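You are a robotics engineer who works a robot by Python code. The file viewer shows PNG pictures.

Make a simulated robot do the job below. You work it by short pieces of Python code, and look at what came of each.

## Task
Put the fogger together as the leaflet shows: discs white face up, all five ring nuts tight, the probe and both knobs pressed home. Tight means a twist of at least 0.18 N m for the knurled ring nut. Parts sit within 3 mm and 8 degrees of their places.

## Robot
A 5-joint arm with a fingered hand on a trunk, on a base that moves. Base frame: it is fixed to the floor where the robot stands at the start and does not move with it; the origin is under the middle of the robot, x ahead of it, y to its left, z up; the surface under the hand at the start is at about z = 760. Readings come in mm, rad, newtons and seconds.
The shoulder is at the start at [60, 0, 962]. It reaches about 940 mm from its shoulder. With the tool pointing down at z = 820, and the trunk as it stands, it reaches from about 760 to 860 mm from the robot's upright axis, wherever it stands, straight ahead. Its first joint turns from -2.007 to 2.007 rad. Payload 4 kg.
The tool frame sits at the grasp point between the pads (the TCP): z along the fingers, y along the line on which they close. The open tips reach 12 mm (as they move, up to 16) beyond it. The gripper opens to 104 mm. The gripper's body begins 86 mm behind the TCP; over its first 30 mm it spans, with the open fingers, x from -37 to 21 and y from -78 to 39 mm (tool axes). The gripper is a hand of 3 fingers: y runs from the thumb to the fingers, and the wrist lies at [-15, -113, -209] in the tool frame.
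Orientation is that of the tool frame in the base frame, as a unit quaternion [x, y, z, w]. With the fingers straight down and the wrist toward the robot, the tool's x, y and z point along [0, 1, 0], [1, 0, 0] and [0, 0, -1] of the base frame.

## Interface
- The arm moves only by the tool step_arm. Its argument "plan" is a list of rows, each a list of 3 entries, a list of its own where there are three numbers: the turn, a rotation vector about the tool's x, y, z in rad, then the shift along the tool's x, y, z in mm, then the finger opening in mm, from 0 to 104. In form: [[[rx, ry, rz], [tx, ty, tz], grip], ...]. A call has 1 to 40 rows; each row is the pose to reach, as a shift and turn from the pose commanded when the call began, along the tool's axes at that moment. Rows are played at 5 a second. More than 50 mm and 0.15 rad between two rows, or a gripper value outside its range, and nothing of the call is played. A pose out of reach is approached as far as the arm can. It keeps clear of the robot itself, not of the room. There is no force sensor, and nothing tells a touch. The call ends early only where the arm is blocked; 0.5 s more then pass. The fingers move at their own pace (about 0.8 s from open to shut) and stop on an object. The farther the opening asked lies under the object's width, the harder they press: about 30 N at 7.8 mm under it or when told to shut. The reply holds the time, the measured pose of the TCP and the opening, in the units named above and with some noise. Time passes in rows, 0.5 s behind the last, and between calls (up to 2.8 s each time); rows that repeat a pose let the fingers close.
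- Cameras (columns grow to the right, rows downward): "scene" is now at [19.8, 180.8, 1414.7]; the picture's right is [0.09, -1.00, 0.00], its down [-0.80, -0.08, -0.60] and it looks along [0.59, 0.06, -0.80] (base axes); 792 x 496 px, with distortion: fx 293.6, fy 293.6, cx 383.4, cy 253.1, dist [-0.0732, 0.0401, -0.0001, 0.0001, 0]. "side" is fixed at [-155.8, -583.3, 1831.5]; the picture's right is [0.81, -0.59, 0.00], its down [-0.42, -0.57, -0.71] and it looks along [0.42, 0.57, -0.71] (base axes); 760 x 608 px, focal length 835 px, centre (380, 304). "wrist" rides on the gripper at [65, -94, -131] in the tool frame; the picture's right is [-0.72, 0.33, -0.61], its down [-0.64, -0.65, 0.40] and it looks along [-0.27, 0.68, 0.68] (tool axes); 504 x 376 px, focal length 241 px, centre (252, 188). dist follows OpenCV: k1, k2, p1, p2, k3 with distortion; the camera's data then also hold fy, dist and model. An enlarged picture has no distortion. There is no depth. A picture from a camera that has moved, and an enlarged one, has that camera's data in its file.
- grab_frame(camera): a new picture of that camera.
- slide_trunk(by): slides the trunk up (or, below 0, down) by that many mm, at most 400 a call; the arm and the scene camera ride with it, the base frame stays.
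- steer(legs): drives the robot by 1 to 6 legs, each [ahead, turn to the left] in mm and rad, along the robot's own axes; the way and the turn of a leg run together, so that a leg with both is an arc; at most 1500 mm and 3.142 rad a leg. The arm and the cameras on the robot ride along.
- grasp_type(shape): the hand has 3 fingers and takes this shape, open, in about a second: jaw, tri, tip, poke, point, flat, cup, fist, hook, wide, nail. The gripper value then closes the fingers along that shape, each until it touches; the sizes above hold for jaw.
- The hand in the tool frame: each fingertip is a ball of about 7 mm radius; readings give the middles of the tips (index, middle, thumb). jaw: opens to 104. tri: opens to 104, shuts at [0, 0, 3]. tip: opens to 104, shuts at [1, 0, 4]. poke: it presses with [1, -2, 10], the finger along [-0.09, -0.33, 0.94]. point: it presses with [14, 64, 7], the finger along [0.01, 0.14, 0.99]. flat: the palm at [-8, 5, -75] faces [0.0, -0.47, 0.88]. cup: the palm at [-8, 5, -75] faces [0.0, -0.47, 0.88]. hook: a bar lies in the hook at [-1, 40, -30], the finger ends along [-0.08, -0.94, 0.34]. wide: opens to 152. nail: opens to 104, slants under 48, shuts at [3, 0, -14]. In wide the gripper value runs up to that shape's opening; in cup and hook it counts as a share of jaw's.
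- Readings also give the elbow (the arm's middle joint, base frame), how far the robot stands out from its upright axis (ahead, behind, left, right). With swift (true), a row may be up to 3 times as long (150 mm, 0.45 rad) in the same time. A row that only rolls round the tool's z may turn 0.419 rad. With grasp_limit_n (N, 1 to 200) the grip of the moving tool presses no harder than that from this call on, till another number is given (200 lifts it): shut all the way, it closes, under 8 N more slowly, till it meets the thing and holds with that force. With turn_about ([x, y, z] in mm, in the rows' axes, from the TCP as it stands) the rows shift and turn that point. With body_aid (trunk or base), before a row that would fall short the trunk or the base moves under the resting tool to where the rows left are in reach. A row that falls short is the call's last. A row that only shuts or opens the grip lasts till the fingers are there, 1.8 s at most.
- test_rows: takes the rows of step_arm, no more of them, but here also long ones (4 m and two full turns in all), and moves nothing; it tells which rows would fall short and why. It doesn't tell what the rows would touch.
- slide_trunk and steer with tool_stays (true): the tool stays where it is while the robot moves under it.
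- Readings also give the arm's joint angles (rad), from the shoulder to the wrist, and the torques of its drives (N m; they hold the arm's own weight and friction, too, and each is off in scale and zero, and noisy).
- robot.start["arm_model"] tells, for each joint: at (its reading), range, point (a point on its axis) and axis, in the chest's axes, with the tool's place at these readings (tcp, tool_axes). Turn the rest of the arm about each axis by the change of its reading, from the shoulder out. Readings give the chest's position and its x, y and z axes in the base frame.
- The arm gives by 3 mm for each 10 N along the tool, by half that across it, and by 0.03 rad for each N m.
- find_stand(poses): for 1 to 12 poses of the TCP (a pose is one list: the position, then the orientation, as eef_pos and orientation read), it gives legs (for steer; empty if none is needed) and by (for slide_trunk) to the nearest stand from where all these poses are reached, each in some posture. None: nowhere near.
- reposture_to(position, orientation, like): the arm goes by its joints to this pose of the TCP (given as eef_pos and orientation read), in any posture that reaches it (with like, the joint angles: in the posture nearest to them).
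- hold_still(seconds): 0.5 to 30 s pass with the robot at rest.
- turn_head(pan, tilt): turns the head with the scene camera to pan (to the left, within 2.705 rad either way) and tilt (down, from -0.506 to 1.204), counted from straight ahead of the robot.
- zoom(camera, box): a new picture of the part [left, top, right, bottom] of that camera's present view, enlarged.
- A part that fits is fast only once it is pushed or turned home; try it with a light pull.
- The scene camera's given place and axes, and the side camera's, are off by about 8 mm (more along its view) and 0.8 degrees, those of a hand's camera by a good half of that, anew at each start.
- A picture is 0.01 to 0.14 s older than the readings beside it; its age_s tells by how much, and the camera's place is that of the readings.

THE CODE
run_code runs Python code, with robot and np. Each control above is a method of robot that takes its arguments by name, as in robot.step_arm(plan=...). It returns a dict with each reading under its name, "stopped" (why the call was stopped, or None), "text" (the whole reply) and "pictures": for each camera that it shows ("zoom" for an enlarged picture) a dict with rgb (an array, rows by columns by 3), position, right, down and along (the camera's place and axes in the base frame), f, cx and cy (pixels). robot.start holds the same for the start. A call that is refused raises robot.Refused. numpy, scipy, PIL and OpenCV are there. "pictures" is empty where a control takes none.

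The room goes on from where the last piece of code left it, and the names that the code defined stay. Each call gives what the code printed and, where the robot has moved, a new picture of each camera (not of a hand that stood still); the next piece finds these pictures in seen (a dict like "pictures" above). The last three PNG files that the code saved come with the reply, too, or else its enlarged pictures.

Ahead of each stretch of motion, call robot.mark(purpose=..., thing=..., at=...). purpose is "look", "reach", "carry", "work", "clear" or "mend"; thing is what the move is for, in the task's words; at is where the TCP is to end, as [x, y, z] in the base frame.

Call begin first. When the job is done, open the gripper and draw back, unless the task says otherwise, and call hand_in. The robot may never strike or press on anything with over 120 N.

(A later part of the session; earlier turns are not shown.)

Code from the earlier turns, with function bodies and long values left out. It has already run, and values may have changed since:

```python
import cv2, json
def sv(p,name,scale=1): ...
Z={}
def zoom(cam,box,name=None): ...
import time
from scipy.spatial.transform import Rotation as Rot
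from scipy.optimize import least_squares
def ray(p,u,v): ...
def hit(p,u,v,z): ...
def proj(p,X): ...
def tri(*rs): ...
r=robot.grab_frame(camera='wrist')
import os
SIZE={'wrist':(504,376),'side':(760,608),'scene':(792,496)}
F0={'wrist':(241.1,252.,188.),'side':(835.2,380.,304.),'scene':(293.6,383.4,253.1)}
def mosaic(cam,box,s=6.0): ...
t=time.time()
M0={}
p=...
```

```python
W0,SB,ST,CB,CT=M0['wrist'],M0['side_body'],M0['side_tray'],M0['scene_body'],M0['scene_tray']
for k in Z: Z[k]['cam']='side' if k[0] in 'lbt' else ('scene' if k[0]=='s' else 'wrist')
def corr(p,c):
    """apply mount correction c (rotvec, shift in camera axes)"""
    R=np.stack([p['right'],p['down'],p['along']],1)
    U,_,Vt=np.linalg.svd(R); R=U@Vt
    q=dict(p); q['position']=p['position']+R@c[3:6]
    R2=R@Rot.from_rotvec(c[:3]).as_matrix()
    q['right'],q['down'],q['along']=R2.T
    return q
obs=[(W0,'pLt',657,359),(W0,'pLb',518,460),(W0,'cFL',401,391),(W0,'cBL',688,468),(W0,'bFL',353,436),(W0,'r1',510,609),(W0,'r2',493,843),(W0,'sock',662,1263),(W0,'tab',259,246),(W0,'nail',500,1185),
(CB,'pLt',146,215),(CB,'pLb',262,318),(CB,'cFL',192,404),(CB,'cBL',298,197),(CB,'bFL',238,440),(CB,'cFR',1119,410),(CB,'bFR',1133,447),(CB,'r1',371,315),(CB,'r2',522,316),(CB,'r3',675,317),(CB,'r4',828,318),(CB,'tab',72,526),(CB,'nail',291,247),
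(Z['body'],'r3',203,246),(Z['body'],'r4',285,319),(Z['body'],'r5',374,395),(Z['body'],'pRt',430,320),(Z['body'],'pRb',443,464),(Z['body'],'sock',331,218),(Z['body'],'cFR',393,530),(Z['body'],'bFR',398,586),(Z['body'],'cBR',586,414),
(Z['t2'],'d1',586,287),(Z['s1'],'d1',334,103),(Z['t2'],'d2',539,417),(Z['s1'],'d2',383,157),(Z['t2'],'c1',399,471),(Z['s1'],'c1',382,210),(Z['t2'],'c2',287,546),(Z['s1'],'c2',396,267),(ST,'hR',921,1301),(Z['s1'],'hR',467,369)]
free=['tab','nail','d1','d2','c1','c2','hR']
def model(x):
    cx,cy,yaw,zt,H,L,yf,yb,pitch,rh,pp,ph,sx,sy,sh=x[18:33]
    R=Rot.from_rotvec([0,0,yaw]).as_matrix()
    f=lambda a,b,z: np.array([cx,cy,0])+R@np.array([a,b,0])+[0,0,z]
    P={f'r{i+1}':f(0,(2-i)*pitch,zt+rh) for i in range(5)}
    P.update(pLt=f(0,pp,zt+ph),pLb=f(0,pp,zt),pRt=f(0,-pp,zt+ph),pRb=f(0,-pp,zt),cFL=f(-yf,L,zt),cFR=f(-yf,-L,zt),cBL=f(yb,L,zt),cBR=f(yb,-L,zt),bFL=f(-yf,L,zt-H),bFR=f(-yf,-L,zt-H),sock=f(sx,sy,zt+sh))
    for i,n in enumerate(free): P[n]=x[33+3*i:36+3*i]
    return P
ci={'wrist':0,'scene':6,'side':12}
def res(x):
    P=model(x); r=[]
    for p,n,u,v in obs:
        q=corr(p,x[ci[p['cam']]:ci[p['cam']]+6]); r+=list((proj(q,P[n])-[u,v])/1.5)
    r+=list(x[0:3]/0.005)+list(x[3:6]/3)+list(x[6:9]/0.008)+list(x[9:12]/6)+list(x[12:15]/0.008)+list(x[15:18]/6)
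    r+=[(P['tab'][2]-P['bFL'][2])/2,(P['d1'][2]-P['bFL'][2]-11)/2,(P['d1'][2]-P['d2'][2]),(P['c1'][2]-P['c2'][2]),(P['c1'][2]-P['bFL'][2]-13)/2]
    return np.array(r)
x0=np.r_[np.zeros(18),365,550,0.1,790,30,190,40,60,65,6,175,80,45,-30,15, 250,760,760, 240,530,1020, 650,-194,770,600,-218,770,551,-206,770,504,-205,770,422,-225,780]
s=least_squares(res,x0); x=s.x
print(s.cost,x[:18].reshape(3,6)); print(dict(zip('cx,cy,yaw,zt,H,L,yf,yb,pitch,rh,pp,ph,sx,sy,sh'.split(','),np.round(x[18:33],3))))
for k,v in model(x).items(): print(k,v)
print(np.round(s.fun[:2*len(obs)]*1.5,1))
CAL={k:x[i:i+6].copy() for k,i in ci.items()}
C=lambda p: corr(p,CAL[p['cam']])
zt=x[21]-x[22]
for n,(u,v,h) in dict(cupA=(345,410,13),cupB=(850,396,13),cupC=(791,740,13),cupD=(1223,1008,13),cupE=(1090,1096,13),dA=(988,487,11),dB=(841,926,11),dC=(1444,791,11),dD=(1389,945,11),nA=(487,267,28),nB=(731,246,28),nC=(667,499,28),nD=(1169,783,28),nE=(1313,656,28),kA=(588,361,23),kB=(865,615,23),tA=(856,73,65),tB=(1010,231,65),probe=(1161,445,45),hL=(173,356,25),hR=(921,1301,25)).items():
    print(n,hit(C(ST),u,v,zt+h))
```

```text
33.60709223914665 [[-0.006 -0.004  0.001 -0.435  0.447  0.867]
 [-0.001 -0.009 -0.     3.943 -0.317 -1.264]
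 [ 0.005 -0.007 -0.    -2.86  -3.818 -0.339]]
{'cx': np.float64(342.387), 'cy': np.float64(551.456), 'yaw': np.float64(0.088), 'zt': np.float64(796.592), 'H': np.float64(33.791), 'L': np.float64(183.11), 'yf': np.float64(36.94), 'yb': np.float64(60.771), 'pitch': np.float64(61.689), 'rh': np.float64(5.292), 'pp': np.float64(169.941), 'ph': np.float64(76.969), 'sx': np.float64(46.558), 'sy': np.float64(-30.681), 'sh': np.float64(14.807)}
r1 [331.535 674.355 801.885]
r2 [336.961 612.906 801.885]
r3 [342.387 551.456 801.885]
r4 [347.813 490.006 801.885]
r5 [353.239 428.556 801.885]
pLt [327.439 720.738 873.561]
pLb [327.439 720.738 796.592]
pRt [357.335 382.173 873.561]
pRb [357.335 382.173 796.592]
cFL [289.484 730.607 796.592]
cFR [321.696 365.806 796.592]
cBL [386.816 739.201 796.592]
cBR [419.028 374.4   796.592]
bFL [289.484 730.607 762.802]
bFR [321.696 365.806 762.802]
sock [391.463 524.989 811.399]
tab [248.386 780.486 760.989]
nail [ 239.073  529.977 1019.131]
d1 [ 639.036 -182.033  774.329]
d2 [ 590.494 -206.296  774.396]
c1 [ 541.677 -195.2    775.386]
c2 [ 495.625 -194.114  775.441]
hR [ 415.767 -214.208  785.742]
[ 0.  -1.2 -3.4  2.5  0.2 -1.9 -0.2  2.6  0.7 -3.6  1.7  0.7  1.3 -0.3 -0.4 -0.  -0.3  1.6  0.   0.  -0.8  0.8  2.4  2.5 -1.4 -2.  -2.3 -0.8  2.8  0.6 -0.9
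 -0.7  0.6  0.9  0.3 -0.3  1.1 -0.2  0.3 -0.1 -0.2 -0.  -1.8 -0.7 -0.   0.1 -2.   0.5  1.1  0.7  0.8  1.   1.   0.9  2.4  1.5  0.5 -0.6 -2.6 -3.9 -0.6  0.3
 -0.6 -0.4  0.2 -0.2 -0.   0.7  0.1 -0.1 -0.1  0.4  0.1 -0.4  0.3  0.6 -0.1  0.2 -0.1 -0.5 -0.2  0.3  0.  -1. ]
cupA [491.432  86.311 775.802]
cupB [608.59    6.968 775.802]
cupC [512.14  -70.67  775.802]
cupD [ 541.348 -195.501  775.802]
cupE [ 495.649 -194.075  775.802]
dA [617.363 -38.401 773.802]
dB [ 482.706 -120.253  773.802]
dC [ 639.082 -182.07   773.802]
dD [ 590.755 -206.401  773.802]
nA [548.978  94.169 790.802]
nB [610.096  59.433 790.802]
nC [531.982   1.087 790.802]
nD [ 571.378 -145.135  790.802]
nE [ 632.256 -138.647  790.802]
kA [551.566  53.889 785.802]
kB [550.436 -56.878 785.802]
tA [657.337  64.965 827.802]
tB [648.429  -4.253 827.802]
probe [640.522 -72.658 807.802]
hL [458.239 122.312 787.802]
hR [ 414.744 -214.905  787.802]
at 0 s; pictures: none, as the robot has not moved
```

```python
am=robot.start['arm_model']
AT=np.array(am['at']); PT=np.array(am['point']); AX=np.array(am['axis'])
TA=np.array(am['tool_axes']).T; U,_,Vt=np.linalg.svd(TA); TA=U@Vt
def fk_chest(q):
    R=np.eye(3); t=np.zeros(3)
    for i in [0,1,3,5,6]:
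        a=AX[i]/np.linalg.norm(AX[i]); Ri=Rot.from_rotvec(a*(q[i]-AT[i])).as_matrix()
        t=t+R@(PT[i]-Ri@PT[i]); R=R@Ri
    return R@np.array(am['tcp'])+t, R@TA
WT=TA.T@(PT[5]-am['tcp']); AR=TA.T@AX[6]; AR/=np.linalg.norm(AR)
print('wrist in tool',WT,'roll axis',AR)
q0=np.array(robot.start['joint angles']); print(fk_chest(q0)[0]+robot.start['chest position'],robot.start['eef_pos'])
Rr=Rot.from_quat(robot.start['orientation']).as_matrix(); pw=robot.start['pictures']['wrist']
print('cam in tool',Rr.T@(pw['position']-robot.start['eef_pos']),Rr.T@pw['right'],Rr.T@pw['down'],Rr.T@pw['along'])
print(repr(robot.start['eef_pos']),repr(robot.start['orientation']))
S0=dict(robot.start['pictures']['side']);S0['cam']='side'
for n,(u,v) in dict(leafBR=(404,287),leafBL=(289,177),footR=(481,251),edge1=(272,395),edge2=(420,595),wall1=(600,305),wall2=(759,441)).items(): print(n,hit(C(S0),u,v,762))
SC0=mosaic('scene',[130,100,720,420],s=1.3)
sv(SC0,'a.png')
r=robot.test_rows(plan=[[[0,0,0],[0,0,0],100]]); print(r)
r=robot.test_rows(plan=[[[0,0,0],[0,0,3000],100]]); print(r['text'])
```

```text
wrist in tool [ -15.122 -113.483 -209.231] roll axis [-0.     0.602  0.799]
[ 264.544  588.806 1020.129] [263.6, 590.2, 1019.1]
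cam in tool [  63.688  -94.227 -131.785] [-0.718  0.328 -0.614] [-0.642 -0.653  0.402] [-0.269  0.683  0.679]
[263.6, 590.2, 1019.1] [0.183, 0.983, 0.001, -0.003]
leafBR [540.986 313.382 762.   ]
leafBL [549.384 736.434 762.   ]
footR [723.98  305.981 762.   ]
edge1 [209.262 235.662 762.   ]
edge2 [ 192.967 -181.763  762.   ]
wall1 [800.336  64.043 762.   ]
wall2 [ 777.145 -294.082  762.   ]
{'stopped': None, 'text': 'every row is in reach\nfingertips at the last pose, as now bent (base frame): [[279.0, 646.0, 1017.0], [295.0, 640.0, 1015.0], [243.0, 534.0, 1017.0]]', 'every row is in reach': '', 'fingertips at the last pose, as now bent (base frame)': [[279.0, 646.0, 1017.0], [295.0, 640.0, 1015.0], [243.0, 534.0, 1017.0]], 'pictures': {}}
Traceback (most recent call last):
  File "code9", line 22, in <module>
    r=robot.test_rows(plan=[[[0,0,0],[0,0,3000],100]]); print(r['text'])
Refused: 3000 is not a number from -1500 to 1500
at 0 s; pictures: scene, wrist, side, a.png
```

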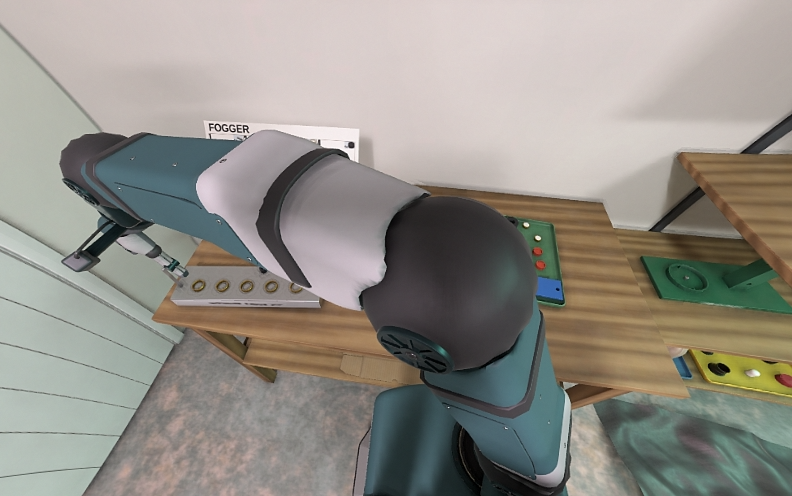

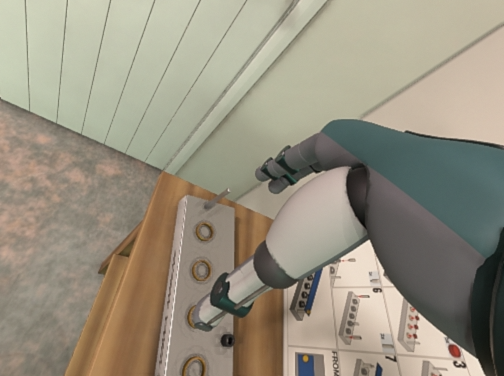

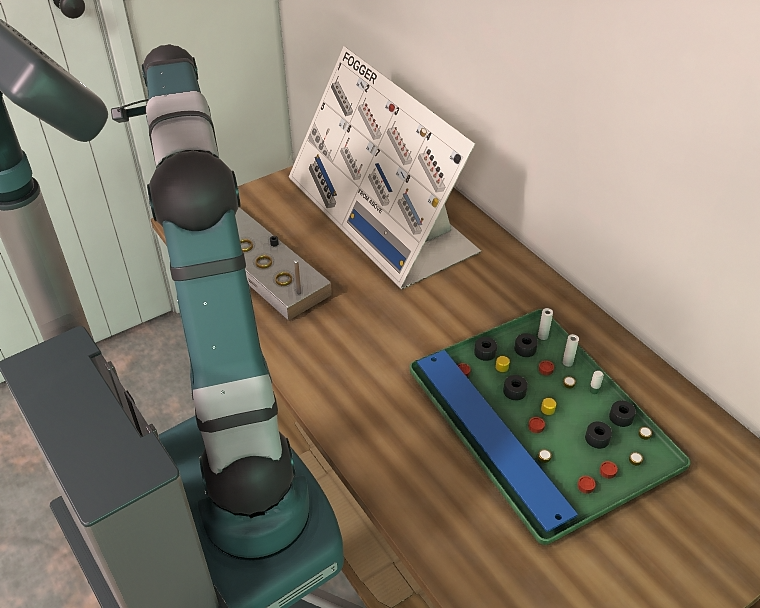

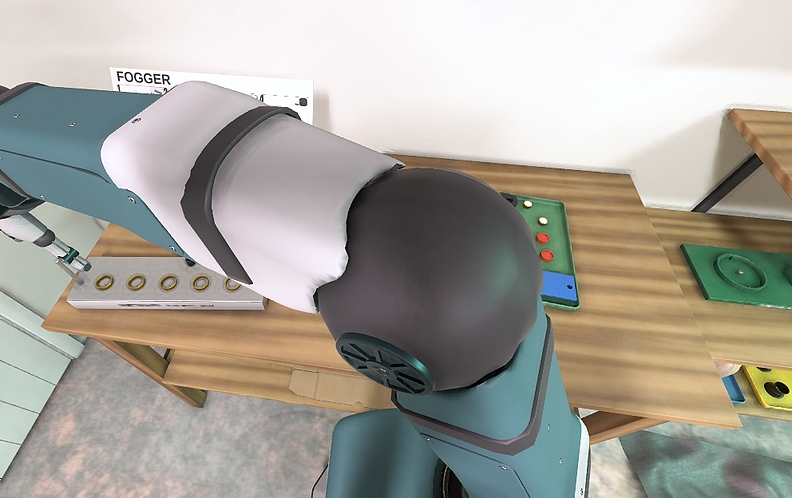

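```python
robot.mark(purpose='reach',thing='red cup',at=[512,-71,772])
r=robot.grasp_type(shape='tip'); print(r['text'])
LAST=r
```

```text
time_s: 0.9
eef_pos: [263.6, 590.2, 1019.1]
orientation: [0.183, 0.983, 0.001, -0.003]
width: 102.8
shape: tip
fingertips: [[1.0, 57.9, 3.4], [-8.7, -3.6, -42.6], [-0.3, -59.2, 1.8]]
joint angles: [-1.213, 0.361, 0.0, 1.419, 0.0, 0.714, 0.01]
joint torques: [0.71, -14.85, 2.67, -8.41, -0.01, -0.86, 0.26]
elbow: [112.4, 143.7, 1265.9]
trunk travel left (down, up): [-475.0, 515.0]
robot x, y, heading: [0.3, -1.4, -0.001]
stands out: [303.0, 286.0, 654.0, 326.0]
chest position: [0.7, -0.4, 961.7]
chest axes: [[1.0, 0.0, 0.0], [0.0, 1.0, -0.0002], [0.0, 0.0002, 1.0]]
head pan, tilt: [0.094, 0.93]
at 1 s; pictures: scene, wrist, side
```

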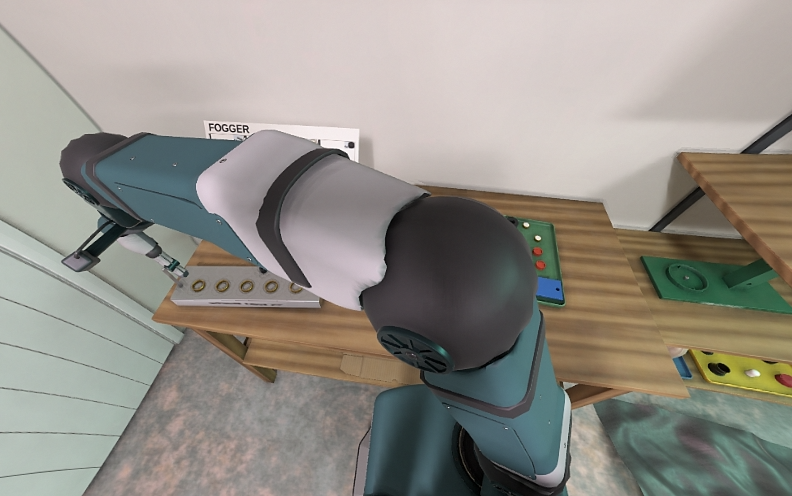

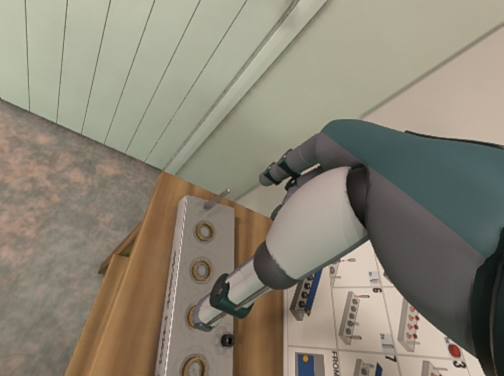

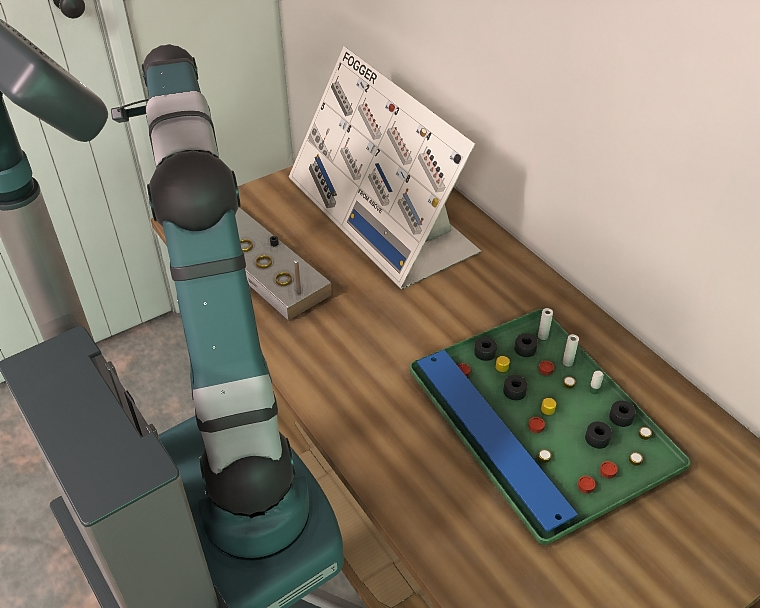

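```python
KEY='fingertips at the last pose, as now bent (base frame)'
def tips_at(rv,sh):
    r=robot.test_rows(plan=[[list(map(float,rv)),list(map(float,sh)),100]])
    return np.array(r[KEY]) if KEY in r else r['text']
t=time.time()
for sh in [[0,0,0],[0,0,0],[1500,0,0],[-1500,0,0],[0,1500,0],[0,-1500,0],[0,0,1500],[0,0,-1500]]:
    print(sh,tips_at([0,0,0],sh).tolist())
print(time.time()-t)
print(Rr)
J1=np.array([60.3,-1.4])
RD=np.array([[0,1,0],[1,0,0],[0,0,-1.]])   # columns: tool x,y,z when pointing down, wrist toward the robot
def Rz(a): return Rot.from_rotvec([0,0,a]).as_matrix()
def Rtilt(th,ph):
    # th>0: finger side lower than thumb; ph>0: top of the hand leans to its left (+x), closing line turns to the left
    return RD@Rot.from_rotvec([th,0,0]).as_matrix()@Rot.from_rotvec([0,-ph,0]).as_matrix()
def orient(p,th=0.,ph=0.,off=np.zeros(3)):
    """orientation the 5-joint arm can take with tool point 'off' at p"""
    R0=Rtilt(th,ph); a=R0@AR; al=np.arctan2(a[1],a[0])
    w=Rz(-al)@R0@(WT-off)
    d=np.array(p[:2])-J1; az=np.arctan2(d[1],d[0])+np.arcsin(w[1]/np.linalg.norm(d))
    return Rz(az-al)@R0
for th,ph in [(0,0),(0,.4),(.2,0),(.2,.4)]:
    R=orient([512,-71,800],th,ph); W=np.array([512,-71,800])+R@WT; a=R@AR
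    print(th,ph,np.degrees(np.arctan2(R[1,1],R[0,1])),R[2,1],W,np.arctan2(W[1]-J1[1],W[0]-J1[0]),np.arctan2(a[1],a[0]))
```

```text
[0, 0, 0] [[284.0, 644.0, 1016.0], [271.0, 583.0, 1061.0], [243.0, 534.0, 1017.0]]
[0, 0, 0] [[284.0, 644.0, 1016.0], [271.0, 583.0, 1061.0], [243.0, 534.0, 1017.0]]
[1500, 0, 0] [[-1117.0, 1181.0, 1026.0], [-1129.0, 1120.0, 1071.0], [-1158.0, 1071.0, 1027.0]]
[-1500, 0, 0] [[1684.0, 107.0, 1007.0], [1672.0, 46.0, 1052.0], [1643.0, -3.0, 1008.0]]
[0, 1500, 0] [[821.0, 2044.0, 1017.0], [809.0, 1984.0, 1062.0], [780.0, 1935.0, 1018.0]]
[0, -1500, 0] [[-254.0, -757.0, 1016.0], [-266.0, -817.0, 1061.0], [-295.0, -866.0, 1017.0]]
[0, 0, 1500] [[275.0, 647.0, -483.0], [263.0, 587.0, -439.0], [234.0, 538.0, -482.0]]
[0, 0, -1500] [[293.0, 640.0, 2516.0], [280.0, 580.0, 2561.0], [252.0, 531.0, 2517.0]]
3.7686026096343994
[[-0.933  0.36  -0.006]
 [ 0.36   0.933  0.003]
 [ 0.006  0.001 -1.   ]]
0 0 -10.653449297851823 0.0 [ 397.678  -64.882 1009.231] -0.18598846432912733 -0.18598846432912733
0 0.4 19.56327840385774 0.0 [382.449 -45.349 998.603] -0.13558754254354624 -0.13558754254354624
0.2 0 -10.652196083151184 -0.19866933079506122 [ 440.752  -72.986 1027.606] -0.18598665982450963 -0.1859866598245096
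0.2 0.4 28.04317415580773 -0.19866933079506122 [ 416.903  -45.12  1017.19 ] -0.12199236884995333 -0.12199236884995317
at 1 s; pictures: scene, wrist, side
```

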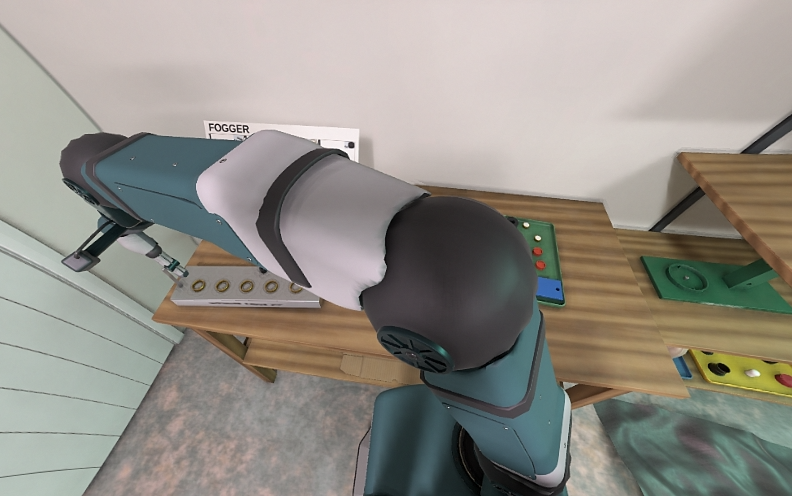

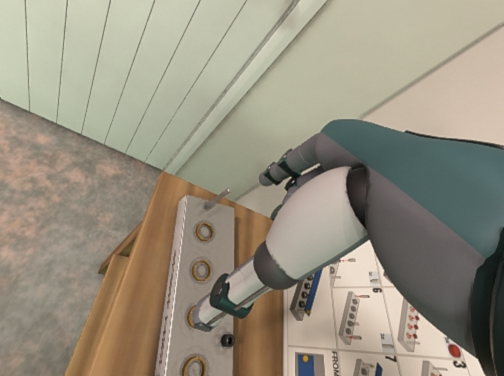

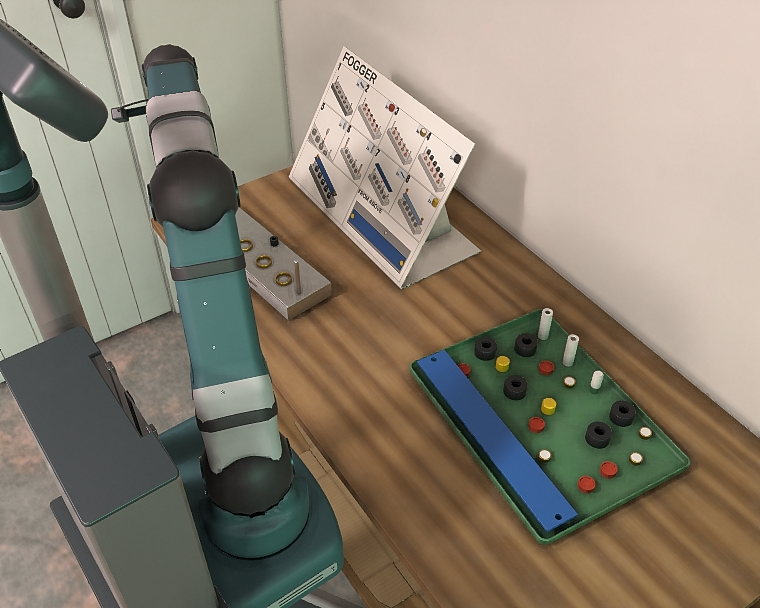

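```python
J1=np.array([60.0,-0.2])
CMD=dict(p=np.array([263.9,589.1,1019.3]),R=TA.copy(),th=0.,ph=0.,g=103.,off=np.zeros(3))
LOG=[]
def make_path(wps,vmax=230.,acc=450.,blend=40.,vend=None,wmax=0.65):
    """wps: list of dict(p,th,ph,g,v) for the tool point CMD['off']; returns states at 5 Hz"""
    s0=np.r_[CMD['p']+CMD['R']@CMD['off'],CMD['th'],CMD['ph'],CMD['g']]
    S=[s0]; V=[]; B=[]
    for w in wps:
        l=S[-1]; S.append(np.r_[w.get('p',l[:3]),w.get('th',l[3]),w.get('ph',l[4]),w.get('g',l[5])]); V.append(w.get('v',vmax)); B.append(w.get('b',blend))
    sc=np.array([1,1,1,150,150,0.2]); L=[max(np.linalg.norm((S[i+1]-S[i])*sc),1e-6) for i in range(len(V))]
    pts=[S[0]]; vs=[V[0]]; cur=S[0]
    for i in range(len(V)):
        last=i==len(V)-1
        b=0 if last else min(B[i],L[i]*(0.5 if i>0 else 0.9),L[i+1]*(0.5 if i+1<len(V)-1 else 0.9))
        e=S[i+1]+(S[i]-S[i+1])*b/L[i]
        n=max(2,int(np.linalg.norm((e-cur)*sc)/1.0))
        for k in range(1,n+1): pts.append(cur+(e-cur)*k/n); vs.append(V[i])
        cur=e
        if b>0:
            f=S[i+1]+(S[i+2]-S[i+1])*b/L[i+1]; n=max(4,int(2*b))
            for k in range(1,n+1):
                t=k/n; pts.append((1-t)**2*e+2*t*(1-t)*S[i+1]+t*t*f); vs.append(min(max(V[i],V[i+1]) ,max(min(V[i],V[i+1]),np.sqrt(acc*b))))
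            cur=f
    pts=np.array(pts); vs=np.array(vs,float)
    Rs=[orient(s[:3],s[3],s[4],CMD['off']) for s in pts]
    RR=Rot.from_matrix(np.array(Rs)); da=(RR[:-1].inv()*RR[1:]).magnitude()
    ds=np.maximum(np.linalg.norm(np.diff(pts,axis=0)*sc,axis=1),1e-9)
    vs[1:]=np.minimum(vs[1:],wmax*ds/np.maximum(da,1e-9))
    vs[0]=0; vs[-1]=0
    for i in range(1,len(vs)): vs[i]=min(vs[i],np.sqrt(vs[i-1]**2+2*acc*ds[i-1]))
    for i in range(len(vs)-2,-1,-1): vs[i]=min(vs[i],np.sqrt(vs[i+1]**2+2*acc*ds[i]))
    T=np.r_[0,np.cumsum(2*ds/np.maximum(vs[1:]+vs[:-1],1e-6))]
    n=max(1,int(np.ceil(T[-1]/0.2))); ts=np.arange(1,n+1)*T[-1]/n
    return np.array([[np.interp(t,T,pts[:,j]) for j in range(6)] for t in ts])
def to_rows(states):
    rows=[]; poses=[]
    for s in states:
        R=orient(s[:3],s[3],s[4],CMD['off']); p=s[:3]-R@CMD['off']
        rows.append([Rot.from_matrix(CMD['R'].T@R).as_rotvec().tolist(),(CMD['R'].T@(p-CMD['p'])).tolist(),float(np.clip(s[5],0,104))]); poses.append((p,R))
    return rows,poses
def play(states,verbose=True,**kw):
    global LAST
    rows,poses=to_rows(states)
    r=robot.step_arm(plan=rows,**kw); LAST=r
    p,R=poses[-1]; s=states[-1]
    CMD.update(p=p,R=R,th=s[3],ph=s[4],g=s[5])
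    Rm=Rot.from_quat(r['orientation']).as_matrix()
    LOG.append(dict(cp=p,cR=R,**{k:v for k,v in r.items() if k not in('pictures','text')},wc={k:v for k,v in r['pictures'].get('wrist',{}).items() if k!='rgb'}))
    if r['stopped'] or 'short' in r['text']: print('!!',r['text'])
    if verbose: print(f"n={len(rows)} t={r['time_s']} cmd={p} err={np.array(r['eef_pos'])-p} rot={Rot.from_matrix(R.T@Rm).as_rotvec()} w={r['width']} tips={r['fingertips'][0]},{r['fingertips'][2]} tq={r['joint torques']} chest={r['chest position'][2]}")
    return r
def go(wps,tail=[],verbose=True,test=False,step_kw={},**kw):
    st=make_path(wps,**kw)
    for g in tail: st=np.vstack([st,np.r_[st[-1][:5],g]])
    if test: print(len(st),robot.test_rows(plan=to_rows(st)[0])['text']); return st
    return play(st,verbose,**step_kw)
wps=[dict(p=[400,250,960],g=70),dict(p=[512,-71,880],g=42),dict(p=[512,-71,835],g=40,v=120)]
st=go(wps,test=True,blend=100)
if True:
    r=go(wps,blend=100); print(r['text'])
```

```text
20 every row is in reach
fingertips at the last pose, as now bent (base frame): [[569.0, -81.0, 832.0], [507.0, -79.0, 877.0], [454.0, -60.0, 833.0]]
n=20 t=5.3 cmd=[512. -71. 835.] err=[-0.7  3.2  1. ] rot=[ 0.     0.003 -0.001] w=39.9 tips=[0.1, 27.1, 4.1],[0.1, -28.2, 3.2] tq=[1.12, -10.7, 3.08, -6.0, 0.03, -0.98, 0.15] chest=961.7
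time_s: 5.3
eef_pos: [511.3, -67.8, 836.0]
orientation: [0.77, 0.638, 0.001, -0.001]
width: 39.9
shape: tip
fingertips: [[0.1, 27.1, 4.1], [-9.7, -4.0, -46.4], [0.1, -28.2, 3.2]]
joint angles: [0.185, 0.143, 0.0, 2.297, 0.0, 0.056, 0.005]
joint torques: [1.12, -10.7, 3.08, -6.0, 0.03, -0.98, 0.15]
elbow: [143.0, -17.6, 1291.8]
joints allow a turn about the tool's z of: [0.0, 0.0]
trunk travel left (down, up): [-475.0, 515.0]
robot x, y, heading: [0.3, -1.4, -0.001]
stands out: [563.0, 286.0, 326.0, 326.0]
chest position: [0.8, -0.5, 961.7]
chest axes: [[1.0, 0.0, -0.0001], [0.0, 1.0, -0.0001], [0.0001, 0.0001, 1.0]]
head pan, tilt: [0.094, 0.93]
at 5 s; pictures: scene, wrist, side
```

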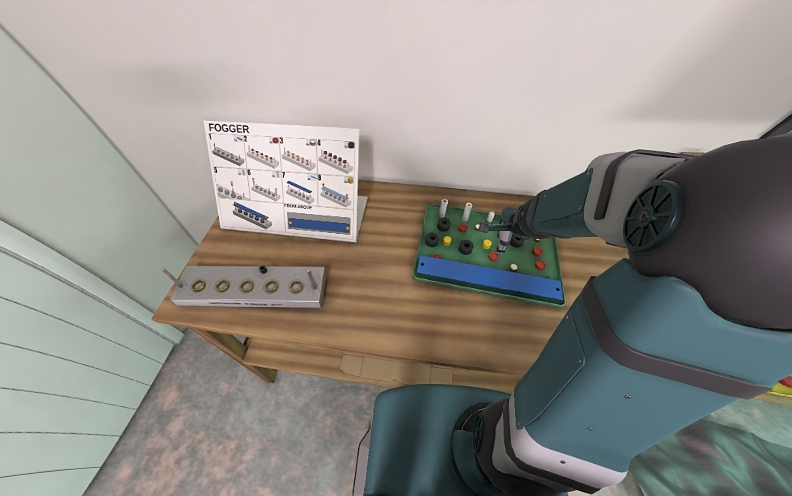

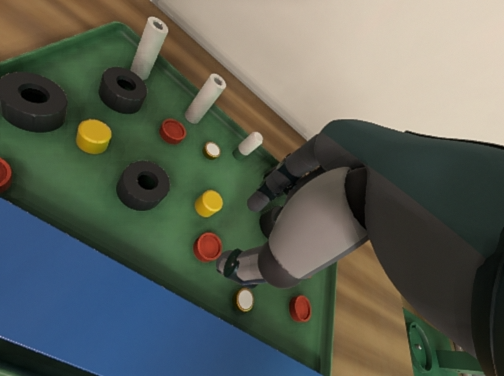

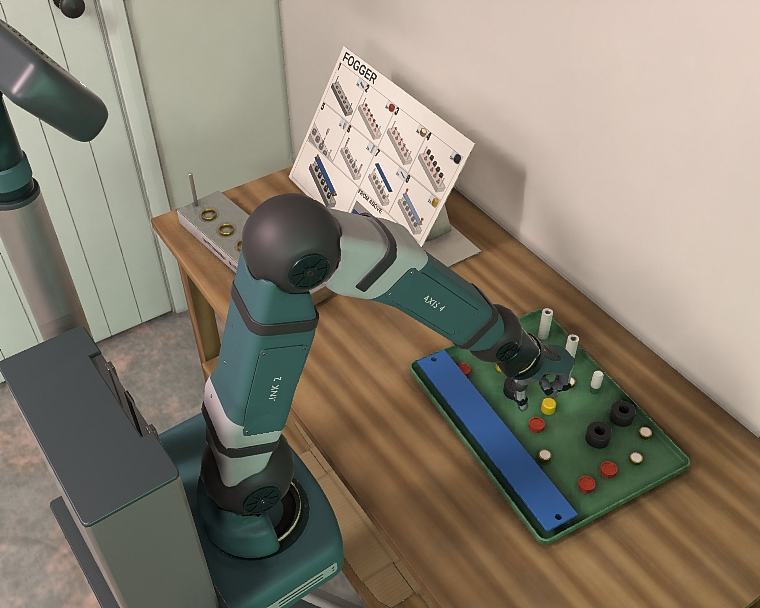

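```python
M1={}
M1['scene_tray']=mosaic('scene',[405,190,575,310])
M1['scene_body']=mosaic('scene',[145,245,340,325])
M1['scene_leaf']=mosaic('scene',[198,112,372,248])
M1['wrist']=mosaic('wrist',[0,10,330,340],s=4)
M1['side_hand']=mosaic('side',[480,350,600,445])
M1['side_body']=mosaic('side',[145,165,270,265])
sv(M1['scene_tray'],'a.png'); sv(M1['scene_leaf'],'b.png'); sv(M1['wrist'],'c.png')
print({k:v for k,v in M1['wrist'].items() if k!='rgb'}, LOG[-1]['wc'])
print(M1['scene_tray']['position'],CB['position'])
```

```text
{'position': array([432.2,  12.6, 967.3]), 'right': array([ 0.186, -0.771,  0.609]), 'down': array([-0.762, -0.505, -0.405]), 'along': array([ 0.62 , -0.389, -0.681]), 'f': 964.4, 'cx': 1007.8954898911353, 'cy': 711.926179367548, 'age_s': 0.084, 'cam': 'wrist'} {}
[  19.9  180.6 1414.7] [  19.8  180.8 1414.7]
at 5 s; pictures: a.png, b.png, c.png
```

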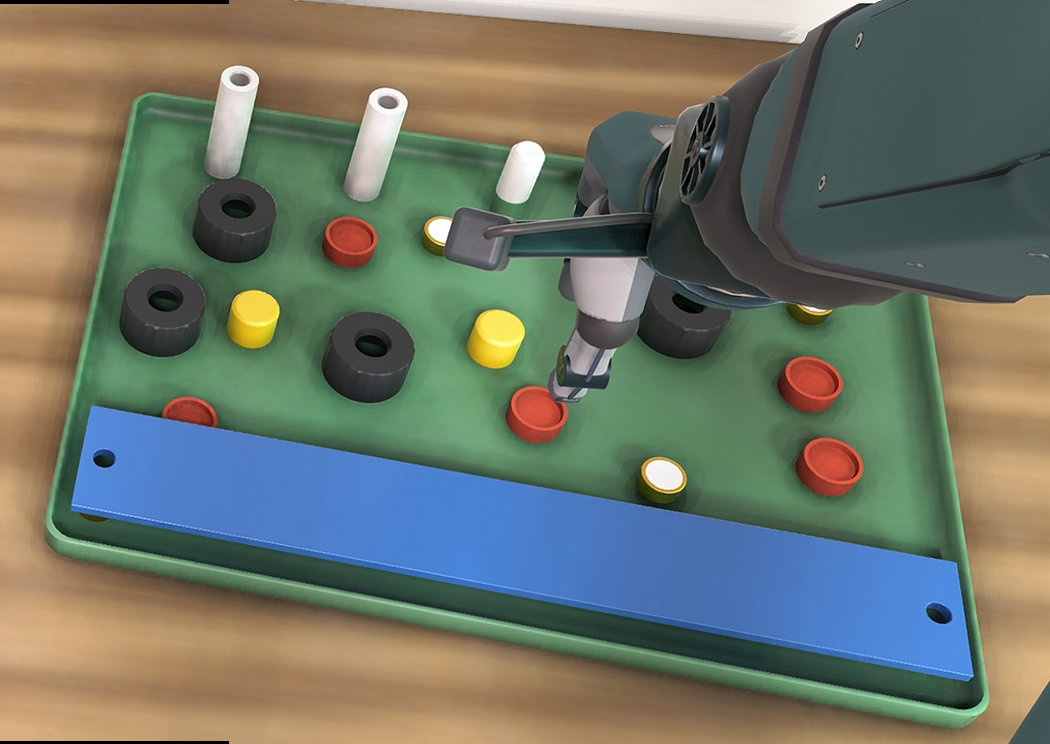

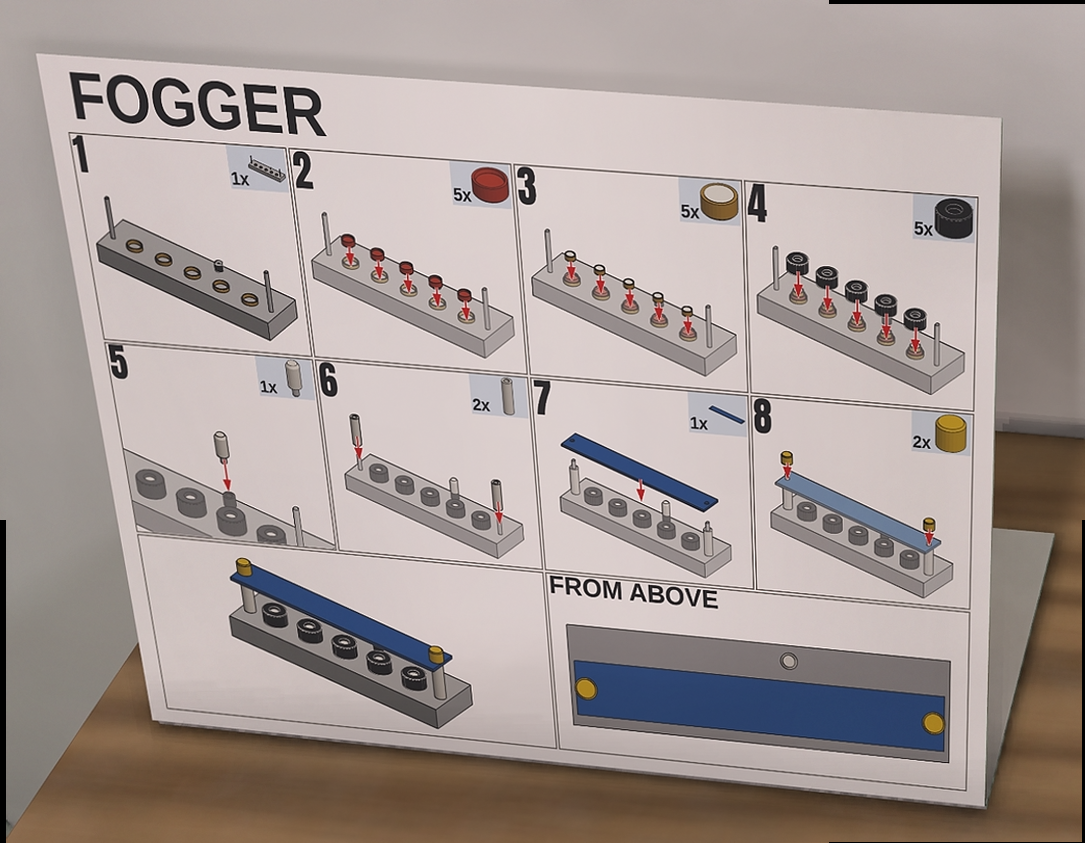

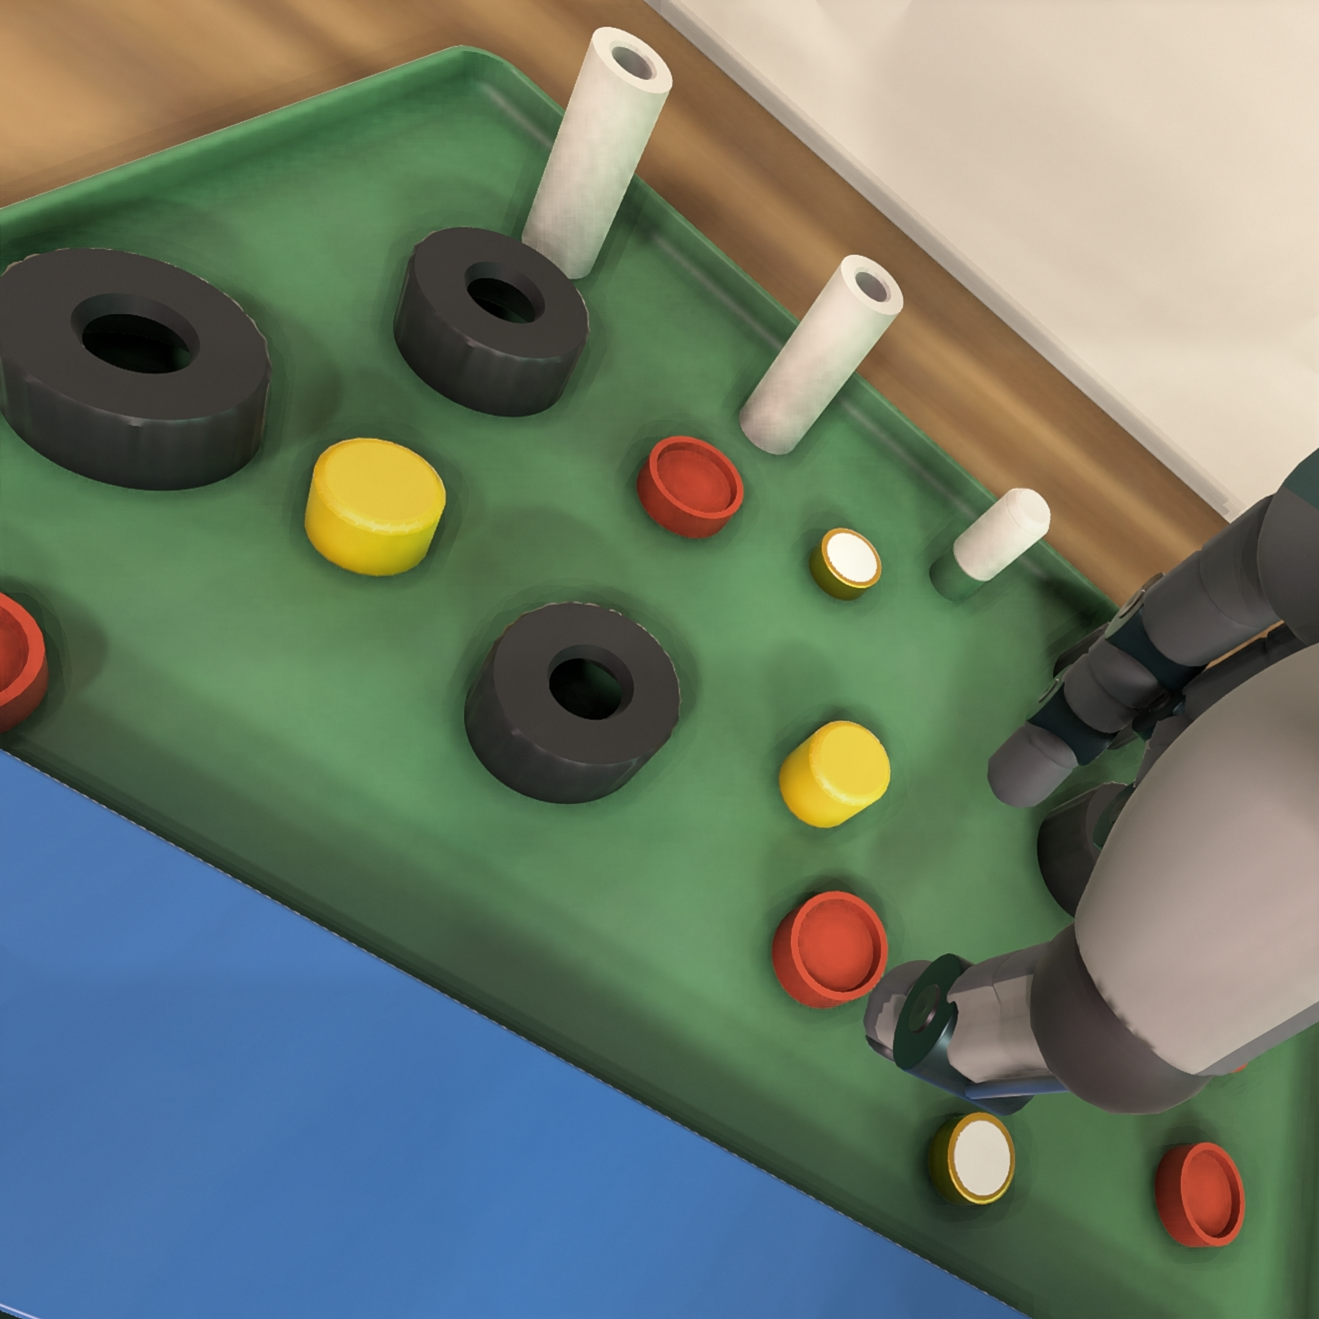

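```python
from scipy.ndimage import map_coordinates, gaussian_filter
from PIL import ImageDraw
def feat(p,kind):
    key='_'+kind
    if key in p: return p[key]
    a=p['rgb'].astype(np.float32); r,g,b=a[...,0],a[...,1],a[...,2]; s=r+g+b+20
    f={'red':lambda:(r-g)/(r+g+15)*200,'white':lambda:b,'dark':lambda:-np.log(s)*100,'yellow':lambda:(r-b)/(r+b+20)*200,'brass':lambda:(r-b)/(r+b+20)*200,'lum':lambda:np.log(s)*100,'blue':lambda:(b-r)/(b+r+20)*200}[kind]()
    p[key]=gaussian_filter(f,0.8); return p[key]
def circ(c,r,ang,Rm=None):
    v=np.stack([r*np.cos(ang),r*np.sin(ang),0*ang],-1)
    return np.asarray(c)+(v if Rm is None else v@Rm.T)
def find_edges(p,q,c,r,part,kind,sign=1,rng=6,thr=6,n=72,Rm=None):
    """edge points near the projected circle; q = corrected camera; part: all/far/near"""
    ang=np.arange(n)*2*np.pi/n
    d=np.asarray(c)-q['position']
    if Rm is not None: d=Rm.T@d
    a0=np.arctan2(d[1],d[0]); cs=np.cos(ang-a0)
    if part=='far': ang=ang[cs>-0.05]
    if part=='near': ang=ang[cs<-0.05]
    P=proj(q,circ(c,r,ang,Rm)); T=proj(q,circ(c,r,ang+0.01,Rm))-P
    N=np.stack([T[:,1],-T[:,0]],1); N/=np.linalg.norm(N,axis=1)[:,None]
    N*=np.sign(np.sum(N*(P-proj(q,c)),1))[:,None]
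    ts=np.arange(-rng-1.5,rng+1.51,0.25); f=feat(p,kind); H,W=f.shape
    pts=P[:,None,:]+ts[None,:,None]*N[:,None,:]
    val=map_coordinates(f,[pts[...,1]-0.5,pts[...,0]-0.5],order=1,mode='nearest')
    g=-(val[:,12:]-val[:,:-12])*sign; tt=ts[6:-6]
    if sign==0: g=np.abs(val[:,12:]-val[:,:-12])
    k=g.argmax(1); gm=g.max(1); t=np.zeros(len(k))
    for i in range(len(k)):
        lo,hi=max(0,k[i]-10),min(len(tt),k[i]+11); w=np.maximum(g[i,lo:hi]-0.6*gm[i],0)+1e-9; t[i]=(w*tt[lo:hi]).sum()/w.sum()
    E=P+t[:,None]*N
    ok=(gm>thr)&(k>0)&(k<len(tt)-1)&(E[:,0]>3)&(E[:,0]<W-3)&(E[:,1]>3)&(E[:,1]<H-3)
    return dict(ang=ang[ok],E=E[ok],N=N[ok])
DIM=dict(cupR=13.5,cupH=11.,cupRi=11.3,discR=10.3,discH=8.5,discW=8.6,nutR=19.5,nutH=24.,nutC=8.3,knobR=11.5,knobH=20.,tubeR=8.7,tubeH=62.,tubeRi=4.6,ringR=16.5,ringH=5.0,ringRi=14.3,zero=0.,floor=765.,top=796.6)
# arcs: (radius, height, part, feature, sign, threshold)
ARC=dict(cup=[('cupR','cupH','far','red',1,25),('cupR','zero','near','red',1,25)],
 disc=[('discW','discH','all','white',1,30)],
 nut=[('nutR','nutH','far','dark',1,20),('nutR','zero','near','dark',1,15)],
 knob=[('knobR','knobH','far','yellow',1,25),('knobR','zero','near','yellow',1,25)],
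 tube=[('tubeR','tubeH','far','white',1,25),('tubeR','zero','near','white',1,20)],
 ring=[('ringR','ringH','far','brass',1,25),('ringR','zero','near','brass',1,25)])
OBJ={n:dict(t=t,xy=np.array(xy,float)) for n,(t,xy) in dict(cupA=('cup',(491.4,86.3)),cupB=('cup',(608.6,7)),cupC=('cup',(512.1,-70.7)),cupD=('cup',(541.4,-195.5)),cupE=('cup',(495.6,-194.1)),dA=('disc',(617.4,-38.4)),dB=('disc',(482.7,-120.3)),dC=('disc',(639.1,-182.1)),dD=('disc',(590.8,-206.4)),nA=('nut',(549,94.2)),nB=('nut',(610.1,59.4)),nC=('nut',(532,1.1)),nD=('nut',(571.4,-145.1)),nE=('nut',(632.3,-138.6)),kA=('knob',(551.6,53.9)),kB=('knob',(550.4,-56.9)),tA=('tube',(657.3,65)),tB=('tube',(648.4,-4.3)),r1=('ring',(331.5,674.4)),r2=('ring',(337,612.9)),r3=('ring',(342.4,551.5)),r4=('ring',(347.8,490)),r5=('ring',(353.2,428.6))).items()}
def base_z(n,D=None):
    D=D or DIM; return D['top'] if OBJ[n]['t']=='ring' else D['floor']
def fit_obj(p,t,c,rngs=(14,6,3),free=(0,1),q=None,Rm=None,arcs=None,D=None):
    """fit base-centre c of a part of type t in one picture; returns c, edges, rms"""
    q=q or C(p); c=np.array(c,float); D=D or DIM; arcs=arcs or ARC[t]; up=np.array([0,0,1.]) if Rm is None else Rm[:,2]; free=list(free)
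    for rng in rngs:
        ed=[dict(find_edges(p,q,c+up*D[h],D[r],part,kind,sg,rng,thr,Rm=Rm),r=r,h=h) for r,h,part,kind,sg,thr in arcs]
        if sum(len(e['ang']) for e in ed)<10: return None,ed,99
        def rs(x):
            cc=c.copy(); cc[free]=x
            return np.concatenate([np.sum((proj(q,circ(cc+up*D[e['h']],D[e['r']],e['ang'],Rm))-e['E'])*e['N'],1) for e in ed])
        s=least_squares(rs,c[free],loss='cauchy',f_scale=max(rng/4,0.7)); c[free]=s.x
    return c,ed,np.median(np.abs(s.fun))
PICS=[(ST,[n for n in OBJ if n[0]!='r']),(M1['scene_tray'],'cupA cupB cupC cupD cupE dB nA nB nC kA kB tA tB'.split()),(CT,'cupD cupE dC dD'.split()),(M1['wrist'],'cupB cupC cupE dA dB nA nB nC kA kB tA tB'.split()),
 (W0,'r1 r2 r4'.split()),(SB,'r3 r4 r5'.split()),(M1['scene_body'],'r1 r2 r3 r4 r5'.split()),(M1['side_body'],'r1 r2'.split())]
for p,names in PICS:
    print(p['cam'],end=': ')
    for n in names:
        c,ed,rms=fit_obj(p,OBJ[n]['t'],np.r_[OBJ[n]['xy'],base_z(n)],rngs=(30,14,8,5) if p['cam']=='wrist' else (12,8,5))
        print(n,None if c is None else np.round(c[:2]-OBJ[n]['xy'],1),round(rms,1),end='; ')
    print()
Rm_=Rot.from_quat(LAST['orientation']).as_matrix(); print(Rm_.T@(M1['wrist']['position']-LAST['eef_pos']), fk_chest(LAST['joint angles'])[0]+[0,0,961.7])
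sv(M1['side_hand'],'a.png')
```

```text
side: cupA [-1.4 -2.1] 0.5; cupB [-1.4 -1.1] 0.8; cupC [-1.  -0.8] 0.8; cupD [-1.2 -1.4] 0.8; cupE [1.5 1.1] 0.8; dA [-0.1  0.9] 1.8; dB [-0.5  0.6] 1.8; dC [0. 1.] 1.8; dD [-0.2  1. ] 1.7; nA [-0.1 -3.1] 2.2; nB [-0.6 -0.3] 1.6; nC [-0.9 -1.3] 0.9; nD [-0.4 -1. ] 0.5; nE [ 3.5 -0.2] 1.9; kA [-0.7 -1.1] 0.8; kB [-0.8 -1. ] 0.9; tA [1.8 1.3] 1.1; tB [1.7 1.1] 1.1; 
scene: cupA [-1.3 -0.7] 0.5; cupB [ 2.  -1.8] 1.8; cupC [ 1.9 -1.6] 1.3; cupD [-0.6  0.7] 1.0; cupE [-0.5  0.7] 0.9; dB [ 0.6 -0.1] 1.5; nA [4.7 3.3] 0.2; nB [4.9 3.2] 0.2; nC [4.  2.5] 0.2; kA [3.  1.1] 1.1; kB [2.9 0.4] 0.7; tA [2.  1.9] 1.0; tB [1.9 1.7] 1.0; 
scene: cupD [-0.8  0.8] 1.0; cupE [-0.7  0.8] 0.9; dC [ 1.1 -0.5] 1.1; dD [ 0.8 -0.4] 1.3; 
wrist: cupB [6.6 0.1] 0.9; cupC [6.  0.2] 0.8; cupE [5.3 1.2] 0.6; dA [4.2 0.5] 1.7; dB [6.1 2.6] 1.4; nA [4.  1.9] 0.5; nB [3.  0.7] 0.9; nC [4.  5.1] 0.7; kA [3.5 0.9] 1.0; kB [3.3 4.6] 0.8; tA [2.2 0.9] 0.1; tB [5.9 2.8] 0.2; 
wrist: r1 [-0.6  2.2] 1.0; r2 [-0.1  2.1] 1.0; r4 [ 0.4 -1.7] 1.2; 
side: r3 [-2.1  2.1] 0.5; r4 [0.9 0.3] 0.8; r5 [ 1.1 -0.3] 0.9; 
scene: r1 [ 1.5 -0.4] 0.9; r2 [ 1.4 -0.6] 1.1; r3 [ 1.5 -0.9] 1.2; r4 [-0.5  1.4] 1.2; r5 [-0.3  1.1] 1.4; 
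side: r1 [0.4 2. ] 0.7; r2 [0.5 1.5] 0.7; 
[  64.666  -92.7   -131.094] [511.369 -69.086 836.324]
at 5 s; pictures: a.png
```

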